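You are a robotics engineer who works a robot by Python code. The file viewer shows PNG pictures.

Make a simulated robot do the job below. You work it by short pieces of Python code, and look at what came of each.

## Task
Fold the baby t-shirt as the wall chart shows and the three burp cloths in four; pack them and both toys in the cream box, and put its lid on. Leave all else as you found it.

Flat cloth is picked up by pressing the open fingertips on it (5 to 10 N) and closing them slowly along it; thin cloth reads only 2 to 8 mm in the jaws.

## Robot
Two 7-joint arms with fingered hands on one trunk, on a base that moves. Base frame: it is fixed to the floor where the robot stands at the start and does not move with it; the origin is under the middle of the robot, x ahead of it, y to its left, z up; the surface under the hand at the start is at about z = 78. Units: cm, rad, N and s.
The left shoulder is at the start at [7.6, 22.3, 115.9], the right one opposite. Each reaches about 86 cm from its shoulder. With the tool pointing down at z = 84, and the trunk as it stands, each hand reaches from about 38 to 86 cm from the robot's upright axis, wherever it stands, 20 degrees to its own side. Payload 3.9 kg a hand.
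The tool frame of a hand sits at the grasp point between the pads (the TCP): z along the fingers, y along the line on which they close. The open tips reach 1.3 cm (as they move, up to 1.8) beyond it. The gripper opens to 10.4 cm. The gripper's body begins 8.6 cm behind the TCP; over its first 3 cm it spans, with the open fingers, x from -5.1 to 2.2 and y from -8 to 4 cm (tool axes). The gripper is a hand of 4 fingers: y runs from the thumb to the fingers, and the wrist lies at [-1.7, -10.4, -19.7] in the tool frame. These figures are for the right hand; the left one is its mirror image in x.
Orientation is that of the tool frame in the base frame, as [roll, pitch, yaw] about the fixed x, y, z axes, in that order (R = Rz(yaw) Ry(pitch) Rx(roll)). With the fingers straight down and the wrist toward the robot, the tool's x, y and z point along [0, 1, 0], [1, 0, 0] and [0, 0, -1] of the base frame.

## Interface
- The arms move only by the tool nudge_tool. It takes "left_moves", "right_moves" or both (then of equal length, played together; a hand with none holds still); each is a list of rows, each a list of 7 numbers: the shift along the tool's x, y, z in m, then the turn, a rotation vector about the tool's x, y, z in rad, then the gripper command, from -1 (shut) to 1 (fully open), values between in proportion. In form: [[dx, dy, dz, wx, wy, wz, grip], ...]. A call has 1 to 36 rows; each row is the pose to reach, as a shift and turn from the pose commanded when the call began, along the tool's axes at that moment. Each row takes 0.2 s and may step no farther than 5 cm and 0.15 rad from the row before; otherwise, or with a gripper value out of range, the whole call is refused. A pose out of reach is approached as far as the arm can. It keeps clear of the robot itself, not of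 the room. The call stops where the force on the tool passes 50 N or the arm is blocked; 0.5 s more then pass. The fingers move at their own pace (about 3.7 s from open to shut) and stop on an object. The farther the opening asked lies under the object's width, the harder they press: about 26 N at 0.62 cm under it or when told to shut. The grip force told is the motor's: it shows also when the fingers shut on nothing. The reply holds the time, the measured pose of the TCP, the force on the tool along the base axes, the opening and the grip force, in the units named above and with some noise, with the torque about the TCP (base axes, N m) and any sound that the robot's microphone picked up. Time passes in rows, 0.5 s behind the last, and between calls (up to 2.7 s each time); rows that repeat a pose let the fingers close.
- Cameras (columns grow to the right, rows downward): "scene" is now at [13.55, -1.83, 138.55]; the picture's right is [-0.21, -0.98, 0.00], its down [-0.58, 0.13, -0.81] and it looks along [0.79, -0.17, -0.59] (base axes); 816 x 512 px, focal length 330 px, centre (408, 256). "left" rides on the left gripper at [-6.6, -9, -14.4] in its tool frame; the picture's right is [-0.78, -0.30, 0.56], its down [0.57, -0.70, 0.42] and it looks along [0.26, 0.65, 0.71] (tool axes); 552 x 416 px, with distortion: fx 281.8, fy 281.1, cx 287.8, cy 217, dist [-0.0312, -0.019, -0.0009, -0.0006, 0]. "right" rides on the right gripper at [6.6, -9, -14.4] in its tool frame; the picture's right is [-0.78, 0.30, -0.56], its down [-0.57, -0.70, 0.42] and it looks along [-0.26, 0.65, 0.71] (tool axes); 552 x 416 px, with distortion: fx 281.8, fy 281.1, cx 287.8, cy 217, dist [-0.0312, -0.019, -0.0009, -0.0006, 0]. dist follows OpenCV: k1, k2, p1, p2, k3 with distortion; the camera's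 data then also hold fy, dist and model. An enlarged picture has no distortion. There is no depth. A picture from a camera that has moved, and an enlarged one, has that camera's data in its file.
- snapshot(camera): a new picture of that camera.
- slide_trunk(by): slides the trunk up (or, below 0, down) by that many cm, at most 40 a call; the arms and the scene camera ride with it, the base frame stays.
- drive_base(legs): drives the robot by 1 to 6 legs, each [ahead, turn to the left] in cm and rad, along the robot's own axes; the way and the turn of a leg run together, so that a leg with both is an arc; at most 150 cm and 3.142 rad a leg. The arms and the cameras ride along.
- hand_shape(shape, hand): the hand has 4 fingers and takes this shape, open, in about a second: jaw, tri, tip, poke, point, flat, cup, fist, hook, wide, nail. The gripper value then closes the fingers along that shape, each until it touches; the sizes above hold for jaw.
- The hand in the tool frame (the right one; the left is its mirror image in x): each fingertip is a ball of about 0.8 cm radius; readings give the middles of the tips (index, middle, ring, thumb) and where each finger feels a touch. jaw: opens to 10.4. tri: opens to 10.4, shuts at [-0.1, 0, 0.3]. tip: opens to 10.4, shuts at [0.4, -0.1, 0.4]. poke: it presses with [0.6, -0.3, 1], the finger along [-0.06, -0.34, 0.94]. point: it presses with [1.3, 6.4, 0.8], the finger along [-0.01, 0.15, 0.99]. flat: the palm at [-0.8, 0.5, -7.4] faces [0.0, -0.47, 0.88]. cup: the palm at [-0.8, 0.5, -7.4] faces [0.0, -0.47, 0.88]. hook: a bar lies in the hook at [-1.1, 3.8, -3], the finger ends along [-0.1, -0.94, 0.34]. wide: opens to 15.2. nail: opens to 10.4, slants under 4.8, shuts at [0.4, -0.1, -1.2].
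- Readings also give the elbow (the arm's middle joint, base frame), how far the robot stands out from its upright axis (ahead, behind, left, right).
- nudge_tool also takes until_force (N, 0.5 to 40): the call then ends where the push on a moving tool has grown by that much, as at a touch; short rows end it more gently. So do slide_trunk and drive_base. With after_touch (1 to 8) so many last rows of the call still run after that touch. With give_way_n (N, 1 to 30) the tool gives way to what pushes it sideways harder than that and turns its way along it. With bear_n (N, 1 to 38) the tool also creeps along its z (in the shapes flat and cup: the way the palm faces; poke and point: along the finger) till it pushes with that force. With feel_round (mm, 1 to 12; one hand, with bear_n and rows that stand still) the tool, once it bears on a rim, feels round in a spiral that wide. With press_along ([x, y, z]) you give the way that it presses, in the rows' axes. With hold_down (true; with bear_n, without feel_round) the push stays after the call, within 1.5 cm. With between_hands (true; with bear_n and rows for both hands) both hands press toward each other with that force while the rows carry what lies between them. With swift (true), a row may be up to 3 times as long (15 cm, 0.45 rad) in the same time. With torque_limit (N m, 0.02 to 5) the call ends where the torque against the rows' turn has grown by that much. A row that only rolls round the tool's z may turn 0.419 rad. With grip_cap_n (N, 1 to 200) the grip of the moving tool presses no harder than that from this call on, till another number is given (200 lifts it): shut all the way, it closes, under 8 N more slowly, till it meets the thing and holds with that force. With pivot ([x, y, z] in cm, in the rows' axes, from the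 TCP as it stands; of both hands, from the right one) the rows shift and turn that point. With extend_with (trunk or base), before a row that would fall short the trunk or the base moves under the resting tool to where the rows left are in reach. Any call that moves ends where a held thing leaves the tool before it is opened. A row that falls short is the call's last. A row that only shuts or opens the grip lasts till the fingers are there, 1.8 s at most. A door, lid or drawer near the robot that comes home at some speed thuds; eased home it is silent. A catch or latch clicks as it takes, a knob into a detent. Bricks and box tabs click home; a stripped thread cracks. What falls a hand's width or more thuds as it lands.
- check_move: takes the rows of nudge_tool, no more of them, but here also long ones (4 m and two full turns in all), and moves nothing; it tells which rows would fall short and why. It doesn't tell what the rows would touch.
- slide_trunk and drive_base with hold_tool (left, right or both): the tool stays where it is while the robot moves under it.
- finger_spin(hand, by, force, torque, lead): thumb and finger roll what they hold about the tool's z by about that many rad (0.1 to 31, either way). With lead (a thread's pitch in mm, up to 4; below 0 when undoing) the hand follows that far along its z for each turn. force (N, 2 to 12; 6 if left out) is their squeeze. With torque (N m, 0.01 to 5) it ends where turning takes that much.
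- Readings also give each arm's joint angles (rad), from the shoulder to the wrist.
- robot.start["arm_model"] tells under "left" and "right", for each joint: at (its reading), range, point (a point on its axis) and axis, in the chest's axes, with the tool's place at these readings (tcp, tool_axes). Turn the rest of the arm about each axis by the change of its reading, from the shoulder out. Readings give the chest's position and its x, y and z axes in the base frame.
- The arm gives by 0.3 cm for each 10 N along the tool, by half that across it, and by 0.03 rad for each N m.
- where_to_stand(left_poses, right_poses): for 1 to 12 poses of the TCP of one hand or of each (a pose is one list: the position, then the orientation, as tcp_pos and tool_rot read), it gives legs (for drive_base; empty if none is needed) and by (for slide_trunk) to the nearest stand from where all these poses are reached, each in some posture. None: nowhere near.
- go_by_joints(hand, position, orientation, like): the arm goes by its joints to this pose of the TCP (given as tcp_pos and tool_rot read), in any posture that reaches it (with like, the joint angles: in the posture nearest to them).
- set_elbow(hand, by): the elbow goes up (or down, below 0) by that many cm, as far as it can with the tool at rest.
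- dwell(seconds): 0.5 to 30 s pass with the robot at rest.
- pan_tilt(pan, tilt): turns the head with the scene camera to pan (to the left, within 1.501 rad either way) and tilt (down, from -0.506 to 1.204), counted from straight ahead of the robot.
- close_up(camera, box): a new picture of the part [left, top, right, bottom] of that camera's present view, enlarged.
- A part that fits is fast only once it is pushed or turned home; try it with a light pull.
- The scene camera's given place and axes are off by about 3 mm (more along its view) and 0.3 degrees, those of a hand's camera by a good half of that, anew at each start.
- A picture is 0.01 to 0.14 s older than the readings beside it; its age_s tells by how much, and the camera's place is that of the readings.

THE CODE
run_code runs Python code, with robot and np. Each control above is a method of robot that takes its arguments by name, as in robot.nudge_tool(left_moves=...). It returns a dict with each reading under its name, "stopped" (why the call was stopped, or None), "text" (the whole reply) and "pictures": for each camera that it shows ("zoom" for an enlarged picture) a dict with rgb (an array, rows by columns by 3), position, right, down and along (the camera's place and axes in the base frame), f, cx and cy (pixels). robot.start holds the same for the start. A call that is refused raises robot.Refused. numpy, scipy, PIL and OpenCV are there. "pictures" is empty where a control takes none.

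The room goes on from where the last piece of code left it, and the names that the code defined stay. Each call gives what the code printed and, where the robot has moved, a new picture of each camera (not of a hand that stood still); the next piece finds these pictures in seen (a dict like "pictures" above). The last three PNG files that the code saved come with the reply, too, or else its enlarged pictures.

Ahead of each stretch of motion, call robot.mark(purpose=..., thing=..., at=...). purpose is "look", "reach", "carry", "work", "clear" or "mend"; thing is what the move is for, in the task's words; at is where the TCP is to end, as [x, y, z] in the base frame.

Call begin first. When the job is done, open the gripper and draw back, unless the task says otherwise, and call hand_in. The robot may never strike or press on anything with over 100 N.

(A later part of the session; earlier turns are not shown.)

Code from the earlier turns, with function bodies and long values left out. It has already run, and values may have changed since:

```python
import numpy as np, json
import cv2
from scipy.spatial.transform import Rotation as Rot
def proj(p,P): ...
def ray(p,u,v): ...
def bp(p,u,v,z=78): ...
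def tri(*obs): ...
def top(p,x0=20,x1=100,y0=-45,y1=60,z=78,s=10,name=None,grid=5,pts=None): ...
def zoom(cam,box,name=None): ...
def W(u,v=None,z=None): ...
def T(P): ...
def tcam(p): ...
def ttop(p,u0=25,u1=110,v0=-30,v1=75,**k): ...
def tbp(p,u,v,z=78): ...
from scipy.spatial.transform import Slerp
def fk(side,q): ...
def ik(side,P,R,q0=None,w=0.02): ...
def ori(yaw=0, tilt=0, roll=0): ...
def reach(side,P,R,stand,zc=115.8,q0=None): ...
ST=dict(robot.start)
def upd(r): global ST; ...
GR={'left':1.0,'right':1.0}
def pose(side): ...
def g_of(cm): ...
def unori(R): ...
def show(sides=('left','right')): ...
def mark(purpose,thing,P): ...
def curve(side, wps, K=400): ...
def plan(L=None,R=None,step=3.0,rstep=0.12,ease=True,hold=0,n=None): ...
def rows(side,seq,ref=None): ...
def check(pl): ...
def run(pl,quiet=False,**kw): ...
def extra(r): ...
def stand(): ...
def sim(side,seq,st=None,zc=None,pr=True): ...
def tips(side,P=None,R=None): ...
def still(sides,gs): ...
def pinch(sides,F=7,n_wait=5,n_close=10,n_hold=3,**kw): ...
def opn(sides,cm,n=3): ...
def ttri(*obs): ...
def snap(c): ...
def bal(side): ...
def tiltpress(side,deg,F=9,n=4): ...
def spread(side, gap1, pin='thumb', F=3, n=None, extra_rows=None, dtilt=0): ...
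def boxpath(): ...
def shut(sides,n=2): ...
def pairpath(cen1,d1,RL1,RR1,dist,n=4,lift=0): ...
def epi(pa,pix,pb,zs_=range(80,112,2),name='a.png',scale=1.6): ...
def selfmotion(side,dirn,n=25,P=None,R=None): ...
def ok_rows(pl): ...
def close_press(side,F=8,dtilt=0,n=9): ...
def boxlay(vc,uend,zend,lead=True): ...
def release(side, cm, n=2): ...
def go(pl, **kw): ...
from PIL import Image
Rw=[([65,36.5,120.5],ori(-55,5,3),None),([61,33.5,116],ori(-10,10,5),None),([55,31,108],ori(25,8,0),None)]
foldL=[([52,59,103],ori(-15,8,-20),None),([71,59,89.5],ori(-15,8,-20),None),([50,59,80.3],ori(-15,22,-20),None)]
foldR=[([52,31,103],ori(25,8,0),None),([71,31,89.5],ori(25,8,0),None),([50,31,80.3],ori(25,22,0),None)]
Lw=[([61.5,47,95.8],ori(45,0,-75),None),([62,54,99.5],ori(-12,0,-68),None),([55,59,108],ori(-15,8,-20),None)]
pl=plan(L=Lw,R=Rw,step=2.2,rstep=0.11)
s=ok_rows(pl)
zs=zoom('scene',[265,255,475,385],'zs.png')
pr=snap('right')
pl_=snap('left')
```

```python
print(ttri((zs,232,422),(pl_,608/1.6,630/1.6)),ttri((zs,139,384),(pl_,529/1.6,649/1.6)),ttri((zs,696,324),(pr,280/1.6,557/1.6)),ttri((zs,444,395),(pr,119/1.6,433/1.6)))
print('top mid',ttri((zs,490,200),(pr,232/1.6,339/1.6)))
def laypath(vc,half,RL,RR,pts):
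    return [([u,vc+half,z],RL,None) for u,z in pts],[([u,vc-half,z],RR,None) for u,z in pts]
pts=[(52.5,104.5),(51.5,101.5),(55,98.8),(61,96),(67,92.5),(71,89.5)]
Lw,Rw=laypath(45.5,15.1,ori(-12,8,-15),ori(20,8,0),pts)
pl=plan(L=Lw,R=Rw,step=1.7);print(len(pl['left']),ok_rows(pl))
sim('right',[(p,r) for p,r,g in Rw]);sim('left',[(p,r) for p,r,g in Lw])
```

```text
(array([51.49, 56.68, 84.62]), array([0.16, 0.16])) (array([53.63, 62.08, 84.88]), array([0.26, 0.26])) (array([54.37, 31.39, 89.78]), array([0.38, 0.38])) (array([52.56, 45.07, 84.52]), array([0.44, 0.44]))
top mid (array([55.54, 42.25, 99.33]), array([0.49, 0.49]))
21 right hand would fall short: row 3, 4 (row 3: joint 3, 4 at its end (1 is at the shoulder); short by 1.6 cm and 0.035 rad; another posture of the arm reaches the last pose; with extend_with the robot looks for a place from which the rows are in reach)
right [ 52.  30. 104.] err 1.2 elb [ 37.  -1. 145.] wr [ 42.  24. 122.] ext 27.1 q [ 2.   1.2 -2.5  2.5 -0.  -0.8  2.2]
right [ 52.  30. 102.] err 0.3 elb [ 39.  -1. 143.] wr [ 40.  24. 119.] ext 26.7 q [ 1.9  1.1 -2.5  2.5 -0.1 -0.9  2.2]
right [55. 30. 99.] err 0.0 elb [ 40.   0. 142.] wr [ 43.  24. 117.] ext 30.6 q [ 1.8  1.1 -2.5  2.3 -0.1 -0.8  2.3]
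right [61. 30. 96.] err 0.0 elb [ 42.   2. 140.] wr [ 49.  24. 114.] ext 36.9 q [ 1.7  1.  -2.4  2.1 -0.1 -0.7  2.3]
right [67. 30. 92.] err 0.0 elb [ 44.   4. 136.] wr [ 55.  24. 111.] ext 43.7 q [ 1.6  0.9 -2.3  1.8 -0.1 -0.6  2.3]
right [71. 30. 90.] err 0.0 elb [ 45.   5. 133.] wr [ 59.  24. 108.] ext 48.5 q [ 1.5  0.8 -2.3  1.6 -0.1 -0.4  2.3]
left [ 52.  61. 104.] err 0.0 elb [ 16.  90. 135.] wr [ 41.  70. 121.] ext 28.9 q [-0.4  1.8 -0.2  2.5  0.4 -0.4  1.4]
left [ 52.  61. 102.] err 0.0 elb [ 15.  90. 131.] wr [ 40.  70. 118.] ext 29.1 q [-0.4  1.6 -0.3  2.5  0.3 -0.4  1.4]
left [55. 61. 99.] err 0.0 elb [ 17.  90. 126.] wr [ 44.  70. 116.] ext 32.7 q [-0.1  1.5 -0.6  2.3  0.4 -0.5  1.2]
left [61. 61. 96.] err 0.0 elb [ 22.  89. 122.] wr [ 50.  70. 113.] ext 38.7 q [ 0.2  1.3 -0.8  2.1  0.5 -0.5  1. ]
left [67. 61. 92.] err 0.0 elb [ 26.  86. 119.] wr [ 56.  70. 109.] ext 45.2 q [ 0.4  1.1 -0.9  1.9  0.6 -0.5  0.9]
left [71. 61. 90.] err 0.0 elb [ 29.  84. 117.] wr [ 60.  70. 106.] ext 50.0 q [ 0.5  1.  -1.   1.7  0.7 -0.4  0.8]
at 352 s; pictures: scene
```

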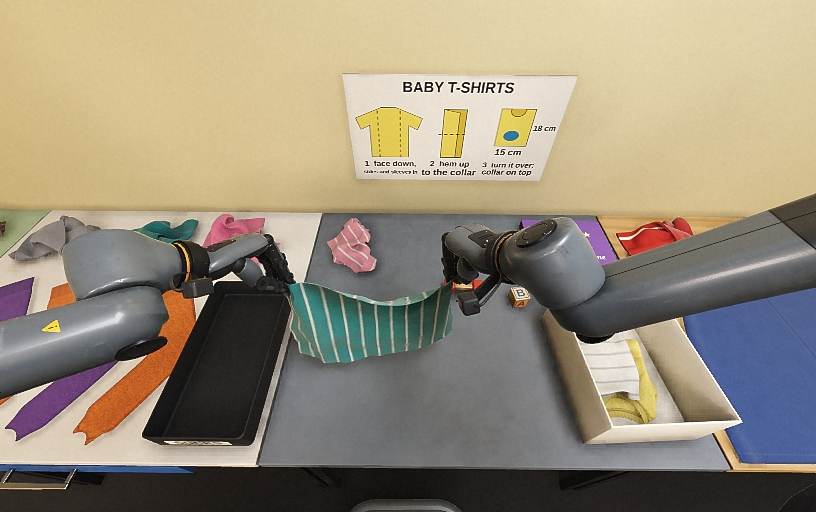

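```python
pts=[(54.5,104.5),(54,101.5),(57.5,98.8),(63,96),(69,92.5),(73,89.5)]
Lw,Rw=laypath(46.3,15.1,ori(-12,8,-15),ori(20,8,0),pts)
pl=plan(L=Lw,R=Rw,step=1.6);s=ok_rows(pl);print(len(pl['left']),s)
mark('work','teal burp cloth',[73,31.2,89.5])
if s.startswith('every'):
    r=run(pl);print(ST['right_joint angles'],ST['left_joint angles'])
    ps=snap('scene');zs=zoom('scene',[270,230,500,400],'zs.png')
```

```text
21 every row is in reach
left P [73.07 61.49 89.47] ori [-11.6   8.  -14.9] gap 0.0 gf 26.0 F [-0.05 -0.31  0.  ] elb [ 30.  82. 115.]
right P [72.98 31.31 89.42] ori [20.3  7.9 -0.1] gap 0.0 gf 25.5 F [0.37 0.26 0.1 ] elb [ 45.   4. 130.]
stopped None | base [ 9.37 39.02] 0.006 zc 130.63 t 356.5
[1.398, 0.794, -2.107, 1.543, 0.073, -0.449, 2.019] [0.45, 0.937, -0.812, 1.6, 0.827, -0.515, 0.59]
at 357 s; pictures: scene, right, left, zs.png
```

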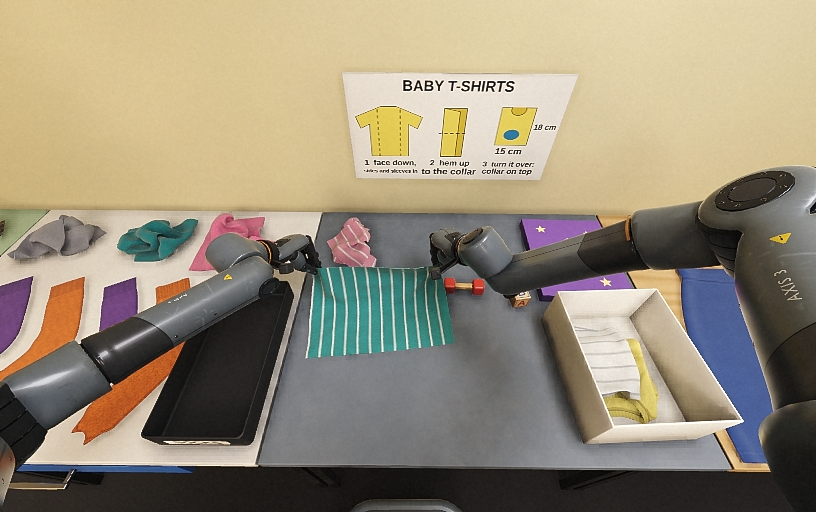

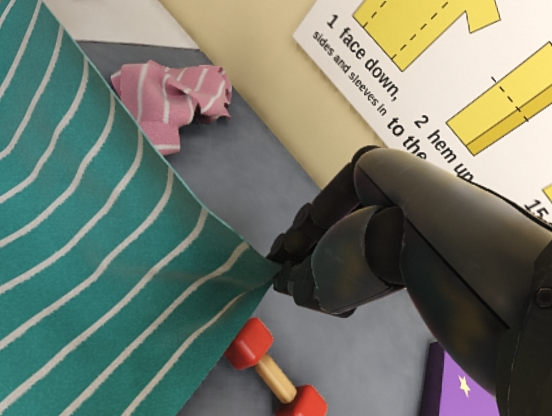

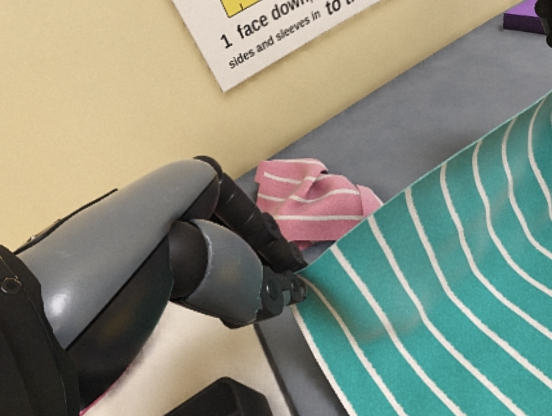

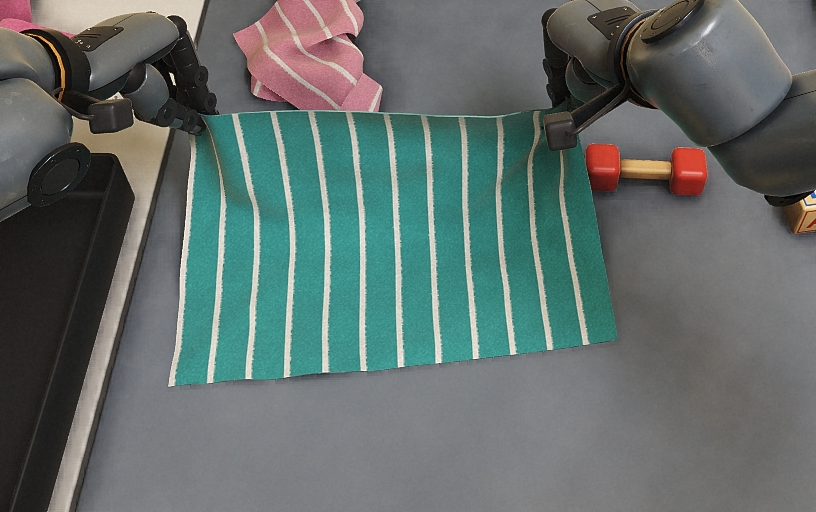

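```python
cL=tbp(zs,168,386,78.3);cR=tbp(zs,617,340,78.3);print(cL.round(2),cR.round(2),np.linalg.norm(cL-cR))
print(tbp(zs,402,367,78.3).round(2),tbp(zs,180,310,78.3).round(2),tbp(zs,604,265,78.3).round(2))
tp=tips('right');print(tp.round(1),[proj(tcam(zs),t).round(0) for t in tp])
tp=tips('left');print(tp.round(1),[proj(tcam(zs),t).round(0) for t in tp])
a=zoom('scene',[295,245,345,285],'za.png');b=zoom('scene',[415,240,465,290],'zb.png')
```

```text
[55.02 63.03 78.3 ] [58.96 28.03 78.3 ] 35.221067559061865
[56.63 45.06 78.3 ] [61.5 63.4 78.3] [65.8  28.52 78.3 ]
[[73.  32.1 89.1]
 [74.  30.5 88.9]
 [74.  28.6 89.4]
 [72.8 30.9 89.3]] [array([565., 118.]), array([584., 110.]), array([608., 107.]), array([581., 118.])]
[[73.2 60.6 89.3]
 [73.4 62.5 88.9]
 [73.7 64.2 88.7]
 [72.6 61.7 89.1]] [array([213., 114.]), array([192., 115.]), array([171., 114.]), array([199., 121.])]
at 357 s; pictures: za.png, zb.png
```

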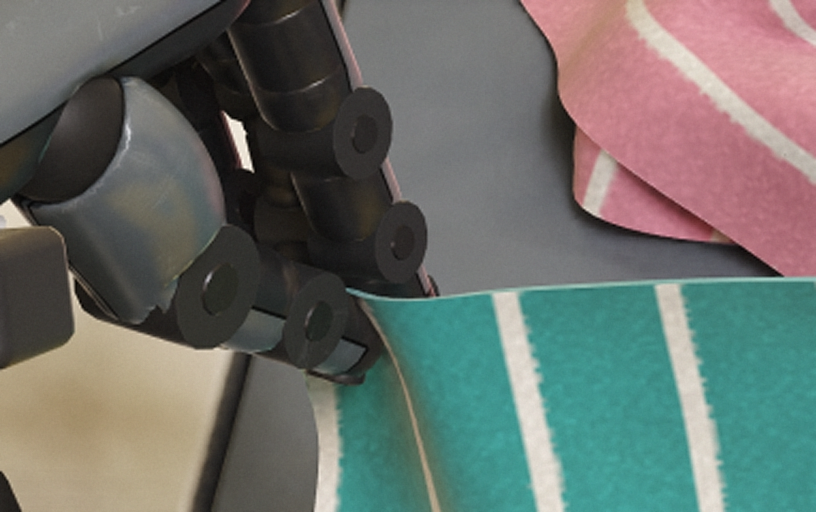

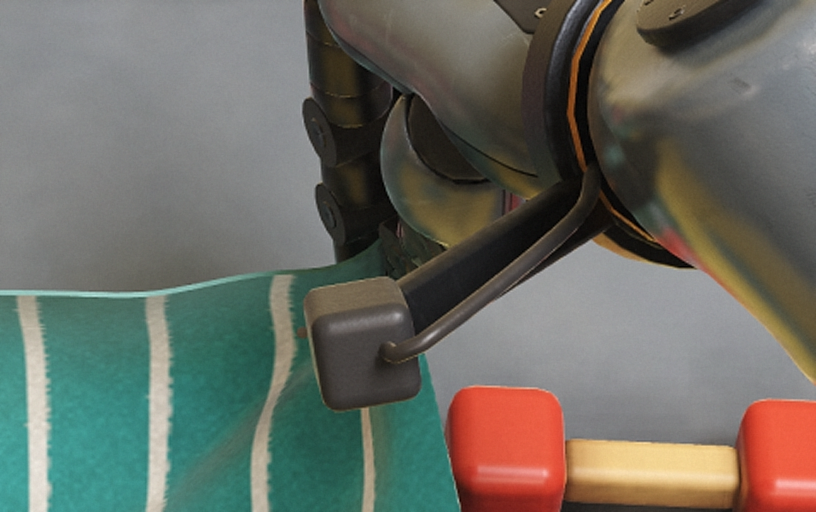

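```python
eL_=np.array([57.4,61.0,80.3]);eR_=np.array([60.3,30.8,80.3])
def foldback(eL_,eR_,RL1,RR1):
    PL,RLc=pose('left');PR,RRc=pose('right');Lw=[];Rw=[]
    for s,z in [(0.3,PL[2]-0.7),(0.72,85.3),(1.0,None)]:
        for P0,e,Ra,Rb,w in ((PL,eL_,RLc,RL1,Lw),(PR,eR_,RRc,RR1,Rw)):
            P=P0+(e-P0)*s
            if z: P[2]=z
            w.append((P,Slerp([0,1],Rot.from_matrix([Ra,Rb]))(s).as_matrix(),None))
    return Lw,Rw
Lw,Rw=foldback(eL_,eR_,ori(-8,22,-15),ori(22,22,0))
pl=plan(L=Lw,R=Rw,step=1.5);s=ok_rows(pl);print(len(pl['left']),s)
mark('work','teal burp cloth',eR_)
if s.startswith('every'):
    r=run(pl)
    zs=zoom('scene',[270,260,500,400],'zs.png')
    zl=zoom('left',[220,200,552,416],'zl.png');zr=zoom('right',[0,180,332,416],'zr.png')
```

```text
15 every row is in reach
left P [57.27 61.08 80.39] ori [ -8.5  22.1 -14.8] gap 0.0 gf 25.8 F [0.68 0.2  2.4 ] elb [ 10.  77. 107.]
right P [60.25 30.8  80.42] ori [21.5 21.9  0.3] gap 0.0 gf 26.2 F [0.1  0.02 0.3 ] elb [ 38.  -0. 119.]
stopped None | base [ 9.37 39.02] 0.006 zc 130.83 t 360.1
at 360 s; pictures: scene, right, left, zs.png, zl.png, zr.png
```

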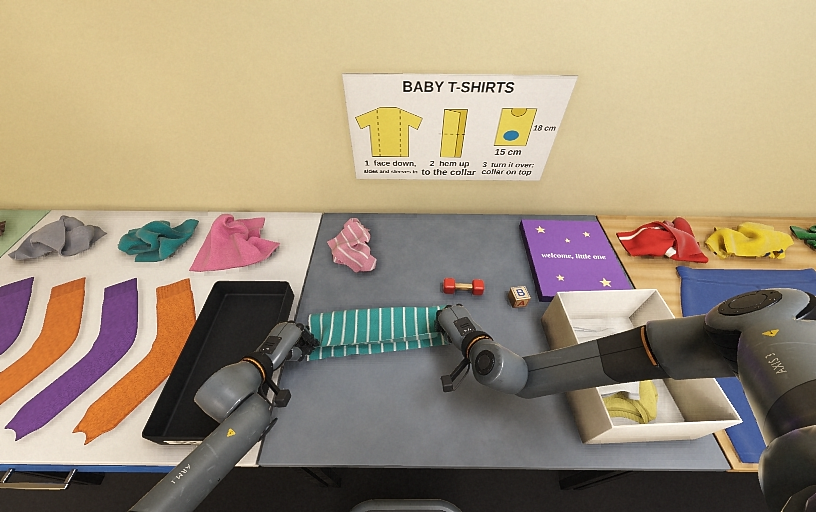

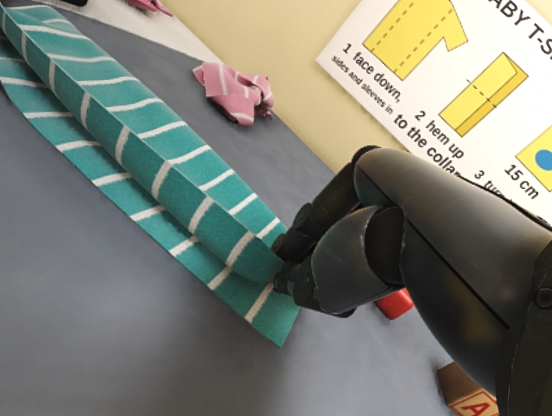

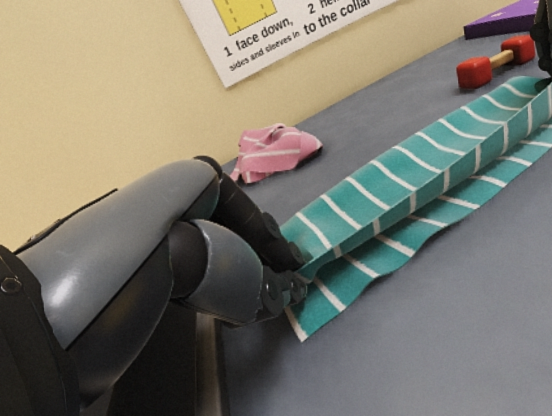

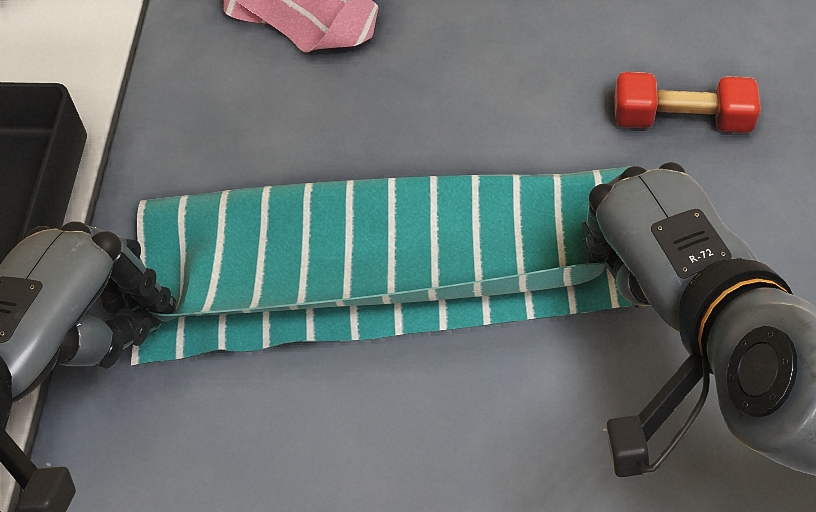

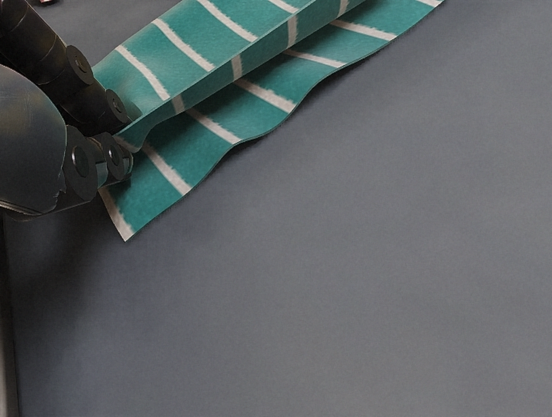

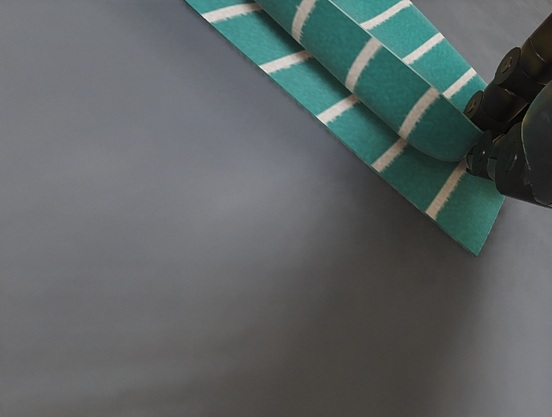

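```python
PL,RLc=pose('left');PR,RRc=pose('right')
mark('clear','teal burp cloth',PR+[-4,0,7])
r=upd(robot.nudge_tool(**still(['left','right'],[g_of(2.4)])));GR['left']=GR['right']=g_of(2.4)
Lw=[(PL+[-1.8,0,1.0],RLc,None),(PL+[-4,0,4],RLc,None),([53,61,91],ori(-5,15,-15),None),([55,62,99],ori(0,10,-15),None)]
Rw=[(PR+[-1.8,0,1.0],RRc,None),(PR+[-4,0,4],RRc,None),([57,35,90],ori(50,12,0),g_of(3.5)),([61,41,90],ori(92,0,0),g_of(4.6))]
pl=plan(L=Lw,R=Rw,step=2.0);s=ok_rows(pl);print(len(pl['left']),s)
r=go(pl)
zs=zoom('scene',[290,280,470,380],'zs.png')
print(ST['right_joint angles'])
```

```text
16 every row is in reach
left P [55.01 62.03 99.03] ori [  0.2  10.  -15.1] gap 2.41 gf 0.1 F [-0.1  -0.02  0.2 ] elb [ 10.  85. 114.]
right P [60.95 41.03 89.99] ori [92.2 -0.2  0. ] gap 4.48 gf 0.0 F [ 0.46  0.27 -0.2 ] elb [ 45.   7. 127.]
stopped None | base [ 9.37 39.02] 0.006 zc 130.86 t 364.9
[1.314, 0.686, -1.862, 1.314, -0.658, 0.552, 1.754]
at 365 s; pictures: scene, right, left, zs.png
```

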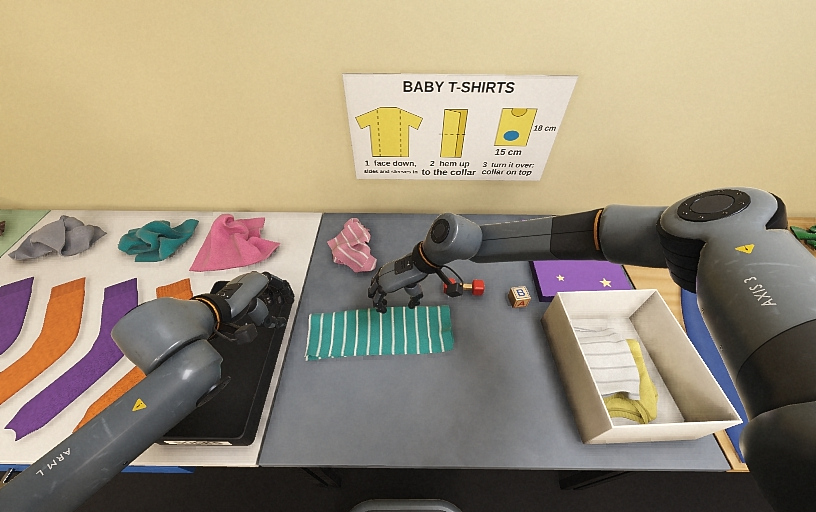

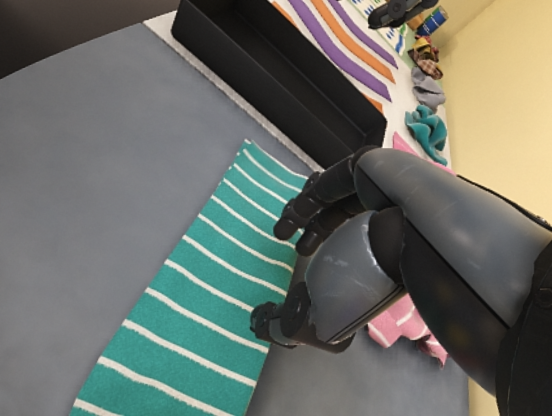

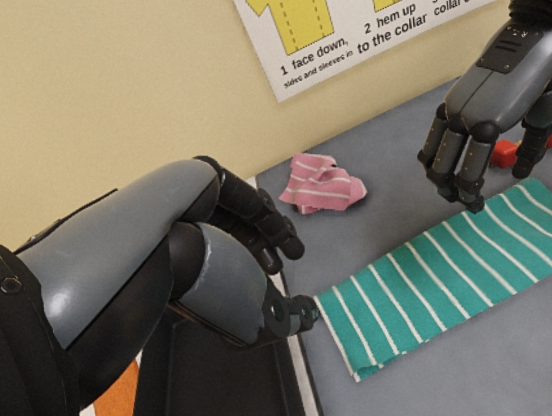

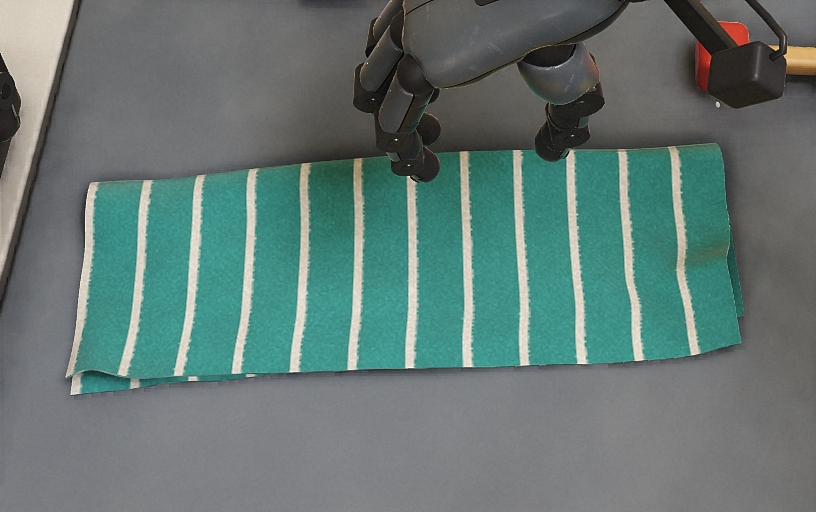

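```python
c=[tbp(zs,x,y,z) for x,y,z in [(69,386,78.6),(90,184,79.3),(720,144,79.3),(742,338,78.6)]]
print(np.round(c,2));mid=np.mean(c,0);print(mid)
print(tbp(zs,411,368,78.7).round(2),tbp(zs,412,155,79.3).round(2))
d=(c[0]+c[1]-c[2]-c[3]);print(np.degrees(np.arctan2(d[1],d[0])))
tp=tips('right');print(tp.round(1),[proj(tcam(zs),t).round(0) for t in tp])
print([(tbp(zs,x,y,tp[i][2])-tp[i]).round(2) for i,x,y in [(0,424,166),(1,425,128),(3,551,146)]])
pr=snap('right');print(tbp(pr,247,139,78.5).round(1), [tbp(pr,x,y,78.7).round(1) for x,y in [(183,236),(167,262),(147,290)]])
print([tbp(zs,x,y,78.7).round(1) for x,y in [(295,372),(352,369),(410,368)]])
```

```text
[[54.86 63.01 78.6 ]
 [66.35 64.07 79.3 ]
 [69.09 28.65 79.3 ]
 [57.59 28.34 78.6 ]]
[61.9725 46.0175 78.95  ]
[55.84 45.56 78.7 ] [68.3  46.18 79.3 ]
94.46246175988936
[[59.9 44.  89.5]
 [61.9 44.1 89.5]
 [64.1 44.2 89.9]
 [61.2 38.  89.7]] [array([435., 190.]), array([435., 152.]), array([433., 111.]), array([560., 164.])]
[array([1.33, 0.58, 0.  ]), array([1.42, 0.55, 0.  ]), array([ 1.01,  0.41, -0.  ])]
[53.3 62.3 78.5] [array([54.6, 45. , 78.7]), array([54.9, 42. , 78.7]), array([55. , 39.1, 78.7])]
[array([55.6, 51.5, 78.7]), array([55.8, 48.6, 78.7]), array([55.8, 45.6, 78.7])]
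at 365 s; pictures: none, as the robot has not moved
```

```python
C=np.array([60.8,45.5,79.9]);Rp=ori(94.5,0,0)
mark('reach','teal burp cloth',C)
r=run(plan(R=[(C+[0,-0.6,4],Rp,None),(C,Rp,None)],step=1.8))
r=upd(robot.nudge_tool(**still(['right'],[GR['right']]*6),bear_n=8));show(['right']);bal('right')
zs=zoom('scene',[330,290,440,370],'zs.png')
```

```text
right P [60.84 45.59 79.85] ori [94.2 -0.1 -0.1] gap 4.51 gf 0.0 F [ 0.07  0.21 -0.1 ] elb [ 44.  14. 119.]
stopped None | base [ 9.37 39.02] 0.006 zc 130.86 t 367.1
right P [60.92 45.61 79.34] ori [94.2  0.3 -0.2] gap 4.51 gf 0.1 F [-0.16 -0.94  7.6 ] elb [ 44.  14. 118.]
stopped None | base [ 9.37 39.02] 0.006 zc 130.86 t 368.8
right Fz 7.6 centre of push in tool x,y [1.3 2. ] {} [[0.96, 2.99, 0.42], [-1.07, 3.11, 0.4], [-3.28, 3.08, 0.09], [0.04, -3.18, 0.32]]
at 369 s; pictures: scene, right, zs.png
```

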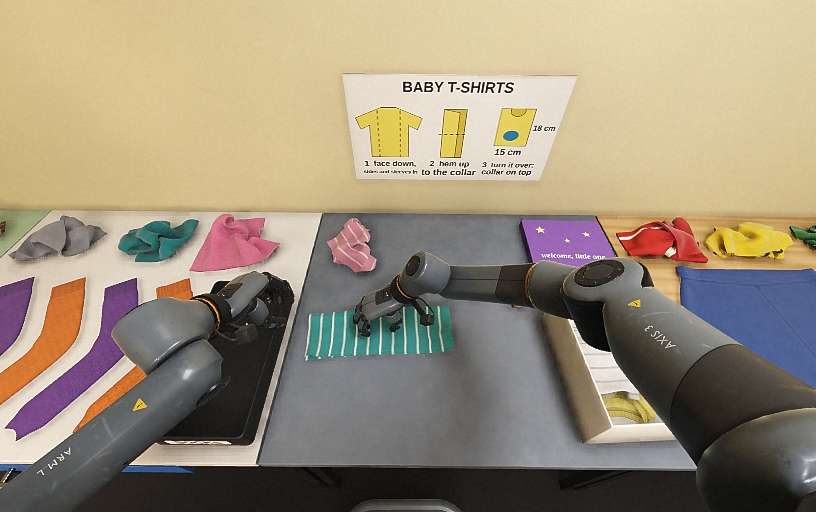

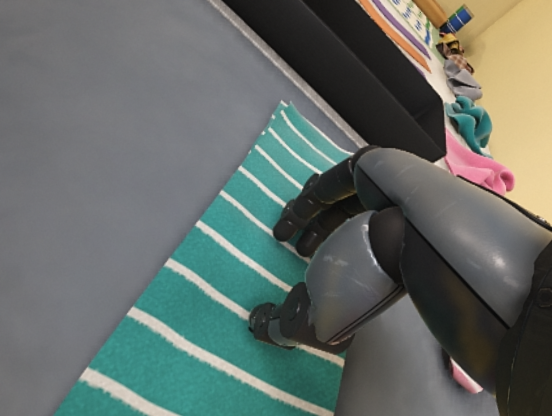

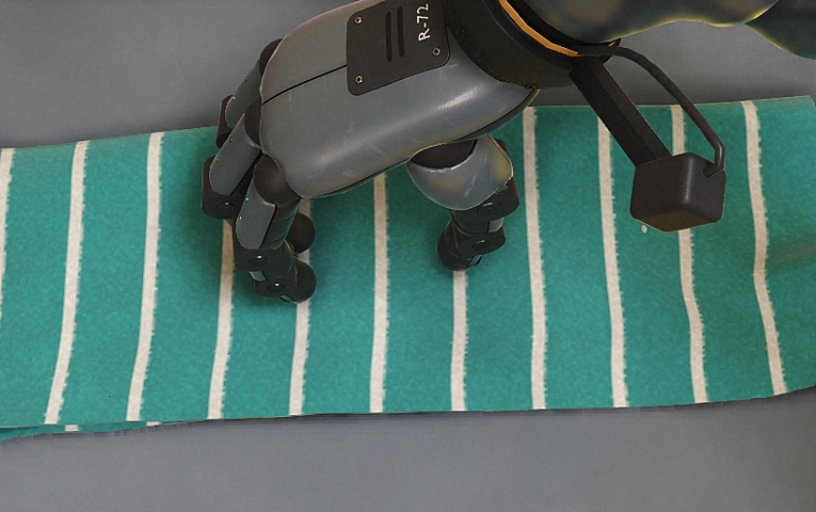

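```python
mark('work','teal burp cloth',C)
close_press('right',8,1.2)
zs=zoom('scene',[290,280,470,380],'zs.png')
```

```text
right P [60.96 45.7  79.28] ori [94.3  1.3 -0.3] gap 0.78 gf 26.1 F [1.07 0.97 9.7 ] elb [ 43.  14. 118.]
stopped None | base [ 9.37 39.02] 0.006 zc 130.86 t 373.7
right Fz 9.7 centre of push in tool x,y [1.2 0.5] {} [[0.88, 1.11, 0.27], [-1.05, 1.24, 0.27], [-2.97, 0.93, 0.14], [0.05, -0.59, 0.11]]
at 374 s; pictures: scene, right, zs.png
```

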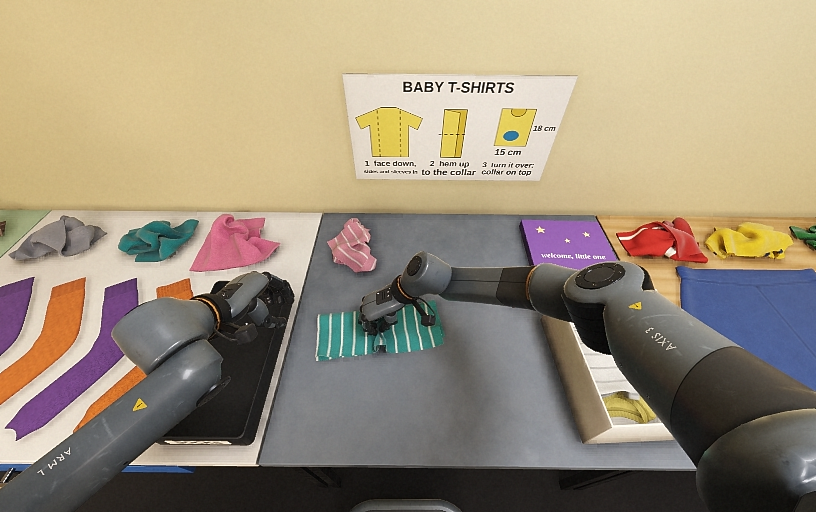

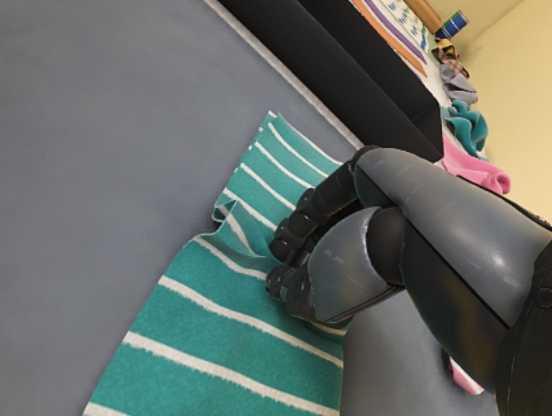

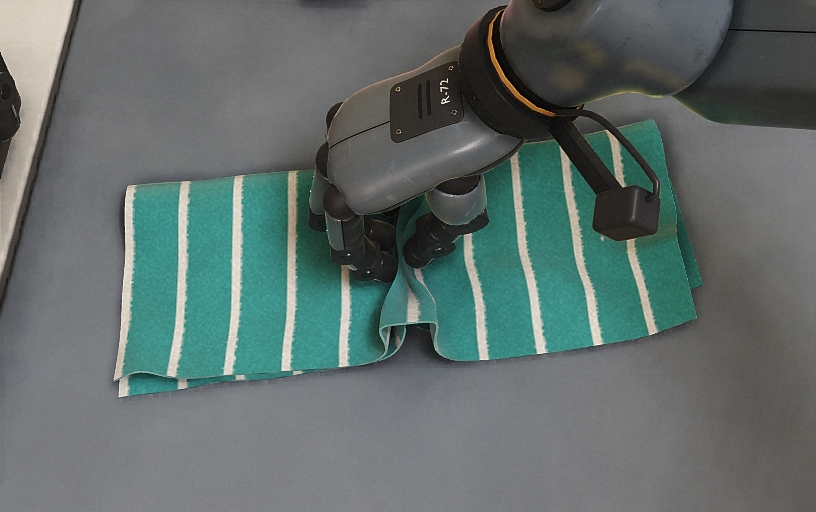

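```python
PR,RRc=pose('right')
bl=boxlay(-4.3,47.3,85.6)
w=[(PR+[0,0,5],ori(94.5,0),None),(PR+[0,0,14],ori(90,0),None),([61,38,103],ori(55,0),None)]
pl_all=plan(R=w+bl,step=2.4);print(len(pl_all['right']),ok_rows(pl_all))
pl=plan(R=w+bl[:1],step=2.4);print(len(pl['right']),ok_rows(pl))
mark('carry','teal burp cloth',[47.3,-4.3,85.6])
r=run(pl);print(ST['right_joint angles'])
zs=zoom('scene',[420,200,760,450],'zs.png')
```

```text
46 every row is in reach
21 every row is in reach
right P [ 62.09  19.84 107.52] ori [ 3.2 -0.2  0.2] gap 0.34 gf 26.2 F [ 0.48  0.17 -0.4 ] elb [ 32.  -7. 142.]
stopped None | base [ 9.37 39.02] 0.006 zc 130.84 t 379.6
[1.812, 1.489, -2.147, 2.353, 0.723, -0.808, 1.569]
at 380 s; pictures: scene, right, zs.png
```

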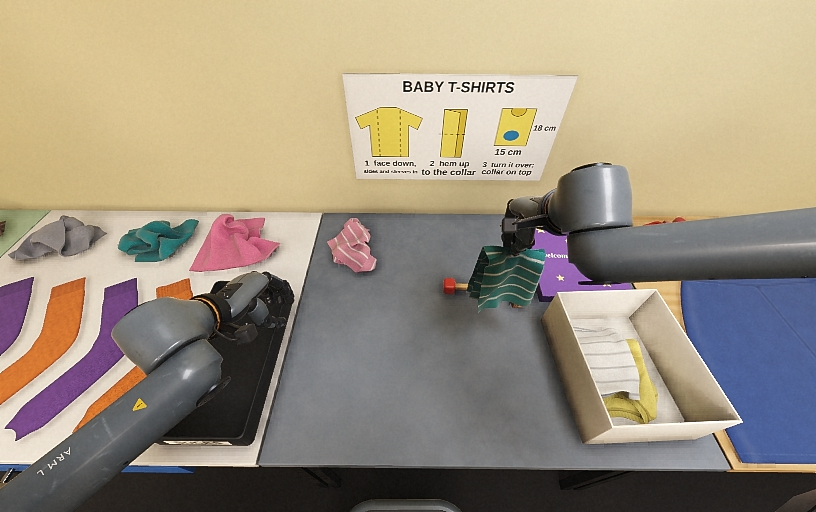

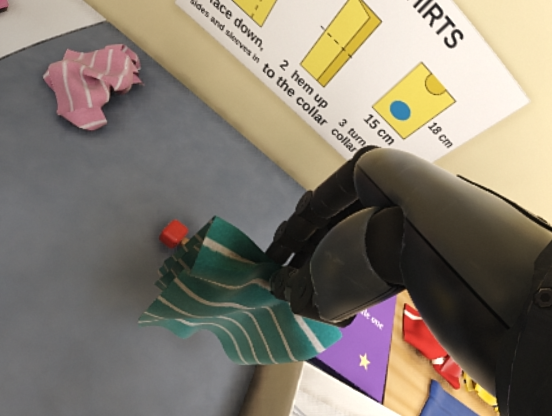

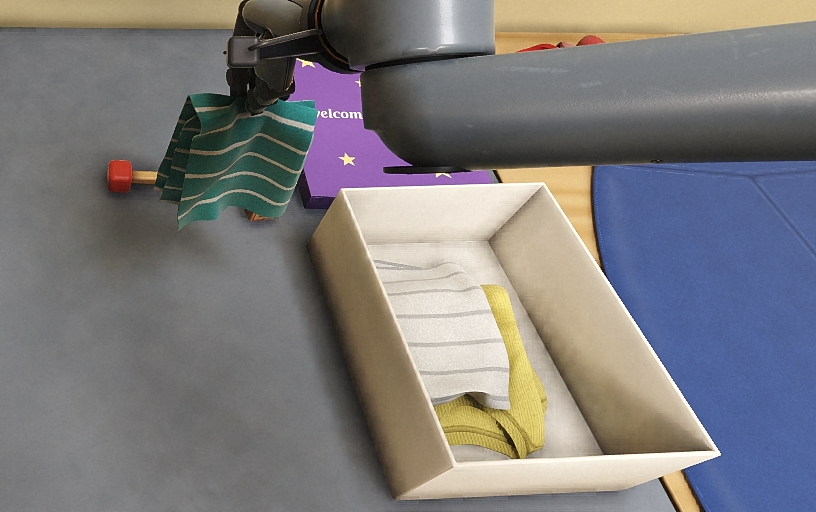

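```python
zs=zoom('scene',[450,225,570,325],'zs.png');zr=zoom('right',[120,195,360,385],'zr.png');zl=zoom('left',[380,60,552,260],'zl.png')
print(ok_rows(plan(R=bl[1:],step=2.4)));sim('right',[(p,r) for p,r,g in bl[1:]])
```

```text
every row is in reach
right [ 70   2 108] err 0.0 elb [ 29.  -8. 142.] wr [ 60.  -0. 128.] ext 45.1 q [ 1.8  1.6 -2.2  1.9  1.2 -0.5  0.9]
right [ 72.  -4. 104.] err 0.0 elb [ 30.  -8. 141.] wr [ 61.  -6. 124.] ext 49.7 q [ 1.7  1.5 -2.2  1.7  1.3 -0.3  0.7]
right [ 69.  -4. 100.] err 0.0 elb [ 29.  -9. 138.] wr [ 58.  -6. 119.] ext 47.9 q [ 1.5  1.6 -2.1  1.8  0.9 -0.3  1. ]
right [63. -4. 96.] err 0.0 elb [ 23. -11. 136.] wr [ 51.  -6. 115.] ext 43.4 q [ 0.9  1.7 -1.6  1.9  0.1 -0.2  1.7]
right [56. -4. 94.] err 0.1 elb [ 20. -12. 136.] wr [ 43.  -6. 112.] ext 39.7 q [ 0.4  1.8 -1.2  1.8 -0.9 -0.1  2.7]
right [51. -4. 90.] err 0.0 elb [ 19. -12. 136.] wr [ 39.  -6. 108.] ext 39.2 q [ 0.3  1.8 -1.3  1.8 -1.1 -0.2  2.8]
right [47. -4. 86.] err 0.0 elb [ 19. -12. 134.] wr [ 37.  -6. 105.] ext 39.9 q [ 0.2  1.8 -1.3  1.8 -1.1 -0.2  2.8]
at 381 s; pictures: scene, zs.png, zr.png, zl.png
```

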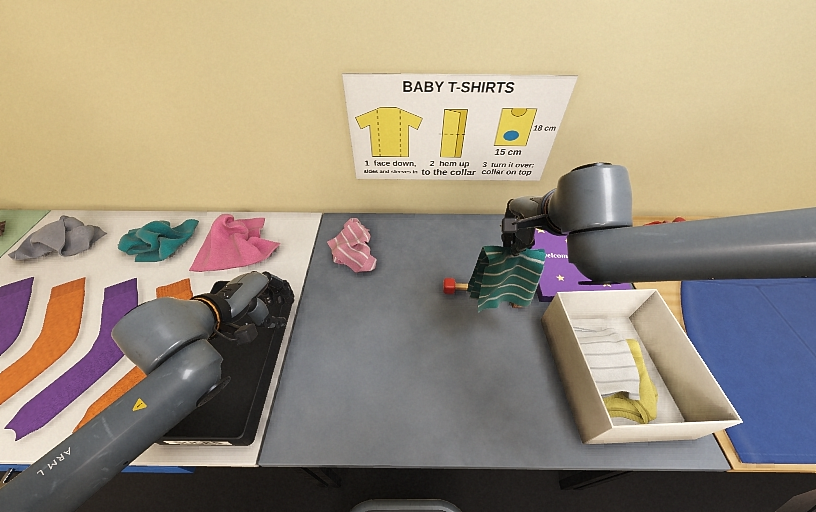

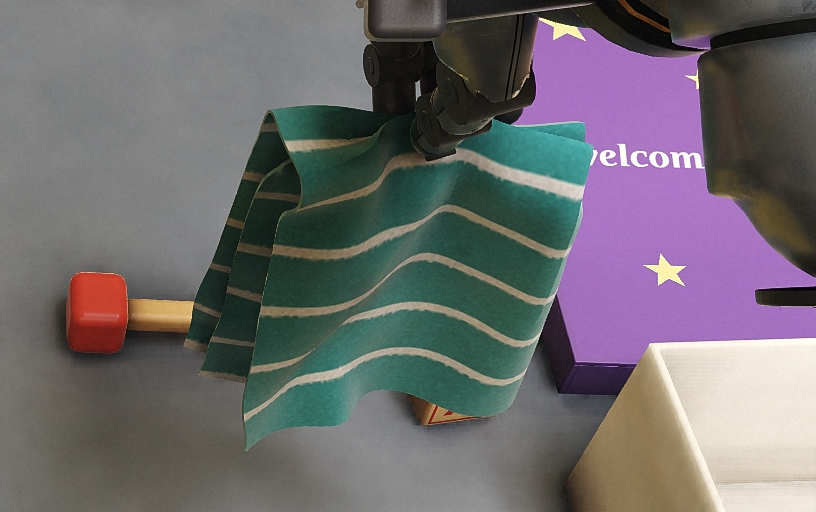

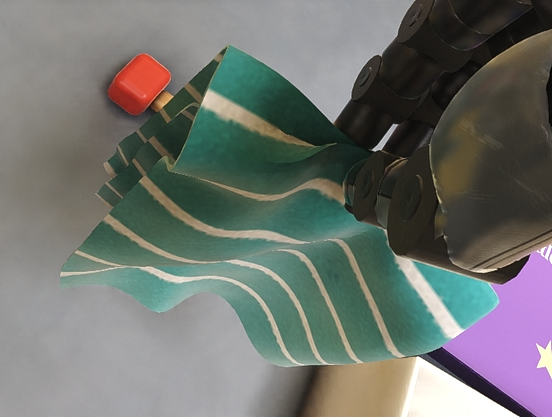

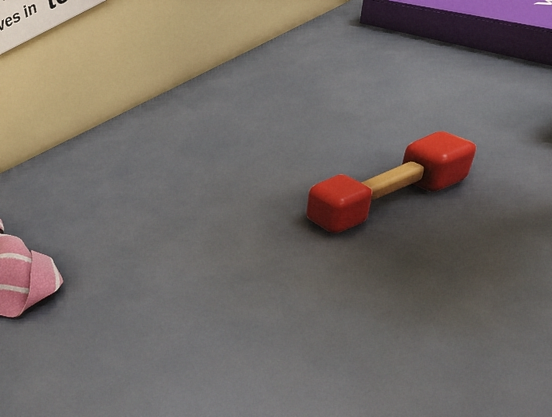

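```python
for n,a,b in [('near L',(246,449),(61,277)),('far outer',(184,346),(104,167)),('far inner',(198,374),(94,194)),('ridge L',(270,110),(227,45)),('near R',(500,412),(290,366)),('near mid',(340,425),(160,312))]:
    X,e=ttri((zs,*a),(zr,*b));print(n,X.round(1),e.round(2))
```

```text
near L [58.2 24.7 93.4] [0.08 0.08]
far outer [62.9 26.4 93.5] [0.39 0.39]
far inner [61.7 25.9 93.2] [0.34 0.34]
ridge L [ 61.7  25.8 109.2] [0.33 0.33]
near R [59.6 14.3 94.1] [0.19 0.19]
near mid [58.8 20.8 94.2] [0.27 0.27]
at 381 s; pictures: none, as the robot has not moved
```

```python
mark('carry','teal burp cloth',[47.3,-4.3,85.6])
r=run(plan(R=bl[1:],step=2.2));print(ST['right_joint angles'])
zs=zoom('scene',[540,280,750,450],'zs.png')
```

```text
right P [47.25 -4.39 85.72] ori [ 1.9 -0.   0. ] gap 0.34 gf 25.5 F [ 0.97  0.25 -0.1 ] elb [ 18. -12. 134.]
stopped None | base [ 9.37 39.02] 0.006 zc 130.74 t 386.7
[0.082, 1.761, -1.141, 1.826, -1.028, -0.171, 2.665]
at 387 s; pictures: scene, right, zs.png
```

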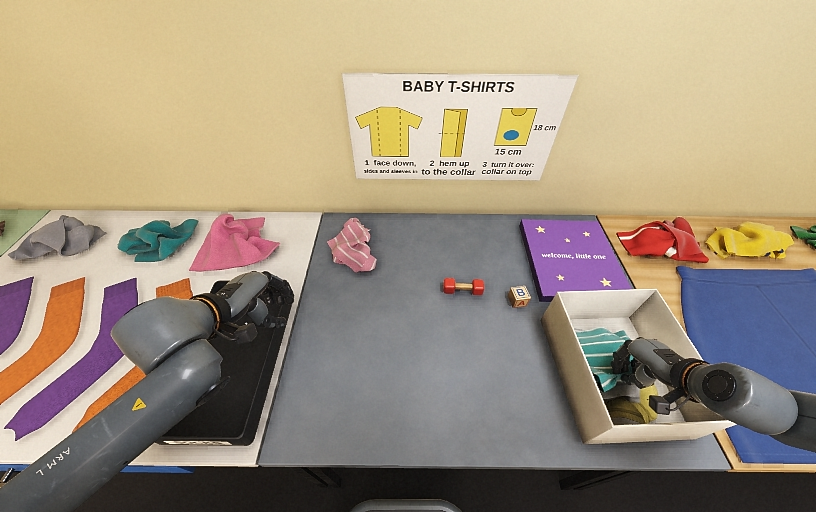

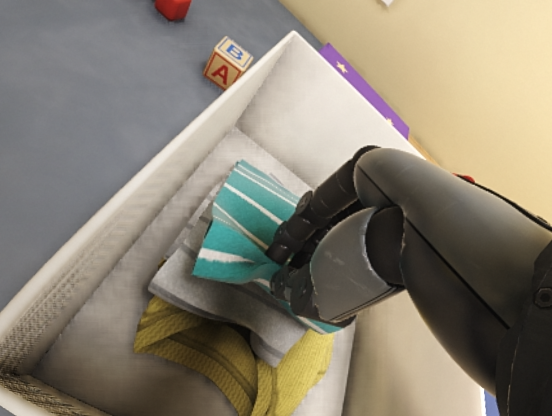

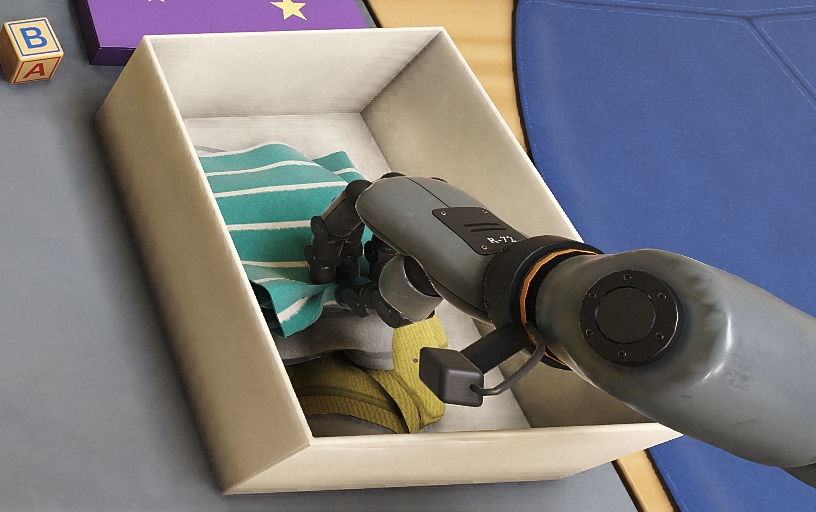

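```python
PR,RRc=pose('right')
r=run(plan(R=[([46.8,-4.4,84.4],RRc,None)],step=0.8))
mark('clear','teal burp cloth',[53,-3,97])
release('right',3.0)
w=[([44.9,-4.4,86.7],RRc,None),([46.3,-4.4,91],RRc,None),([51,-1,98],RRc,None),([54,12,102],ori(5,0,15),None)]
r=go(plan(R=w,step=2.2))
zs=zoom('scene',[540,280,750,450],'zs.png')
zp=zoom('scene',[315,205,395,280],'zp.png')
pl_=snap('left');print(proj(tcam(pl_),[90,56,80]))
```

```text
right P [46.77 -4.41 84.37] ori [ 1.9 -0.   0. ] gap 0.34 gf 26.0 F [ 0.63  0.5  -0.2 ] elb [ 18. -12. 133.]
stopped None | base [ 9.37 39.02] 0.006 zc 130.74 t 388.1
right P [ 54.01  12.2  101.93] ori [ 5.3 -0.3 14.4] gap 3.11 gf 0.0 F [0.59 0.09 0.1 ] elb [ 23.  -8. 145.]
stopped None | base [ 9.37 39.02] 0.006 zc 130.74 t 393.0
[311.11599105 182.39517773]
at 393 s; pictures: scene, right, zs.png, zp.png
```

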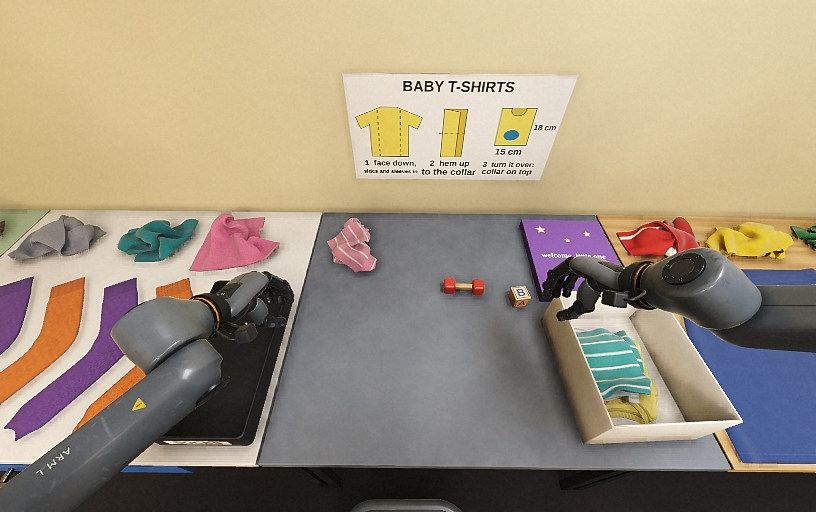

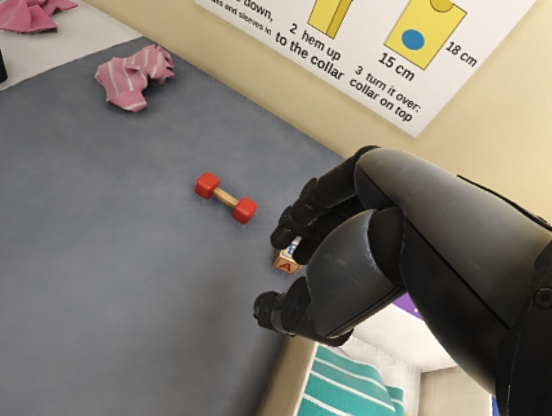

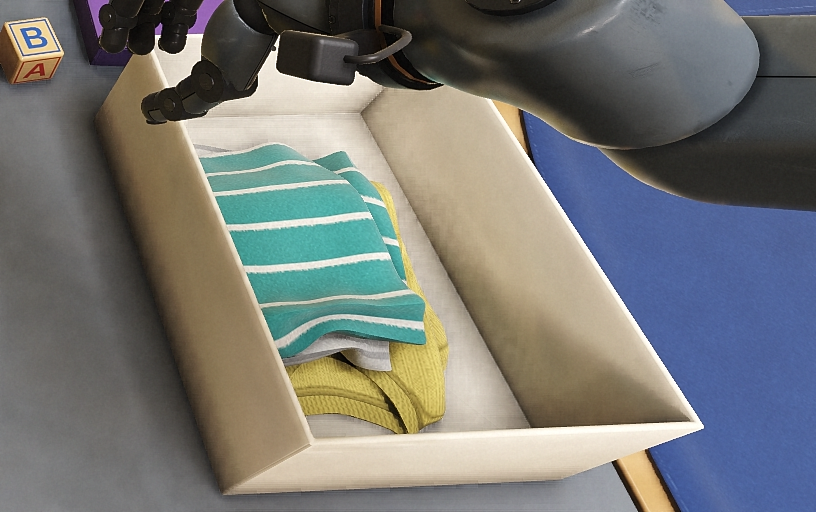

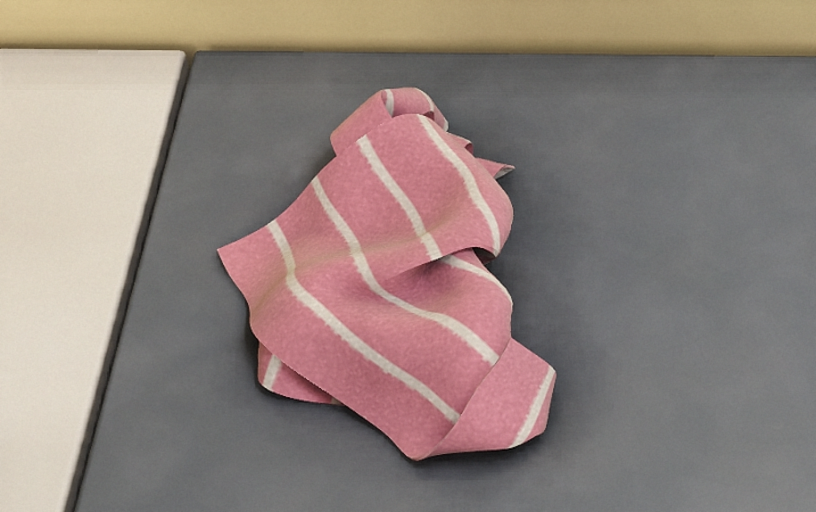

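```python
zl=zoom('left',[265,140,385,230],'zl.png');zr=zoom('right',[80,35,190,120],'zr.png')
ttop(zp,76,104,42,70,s=25,name='tp.png',z=80)
```

```text
at 393 s; pictures: zl.png, zr.png, tp.png
```

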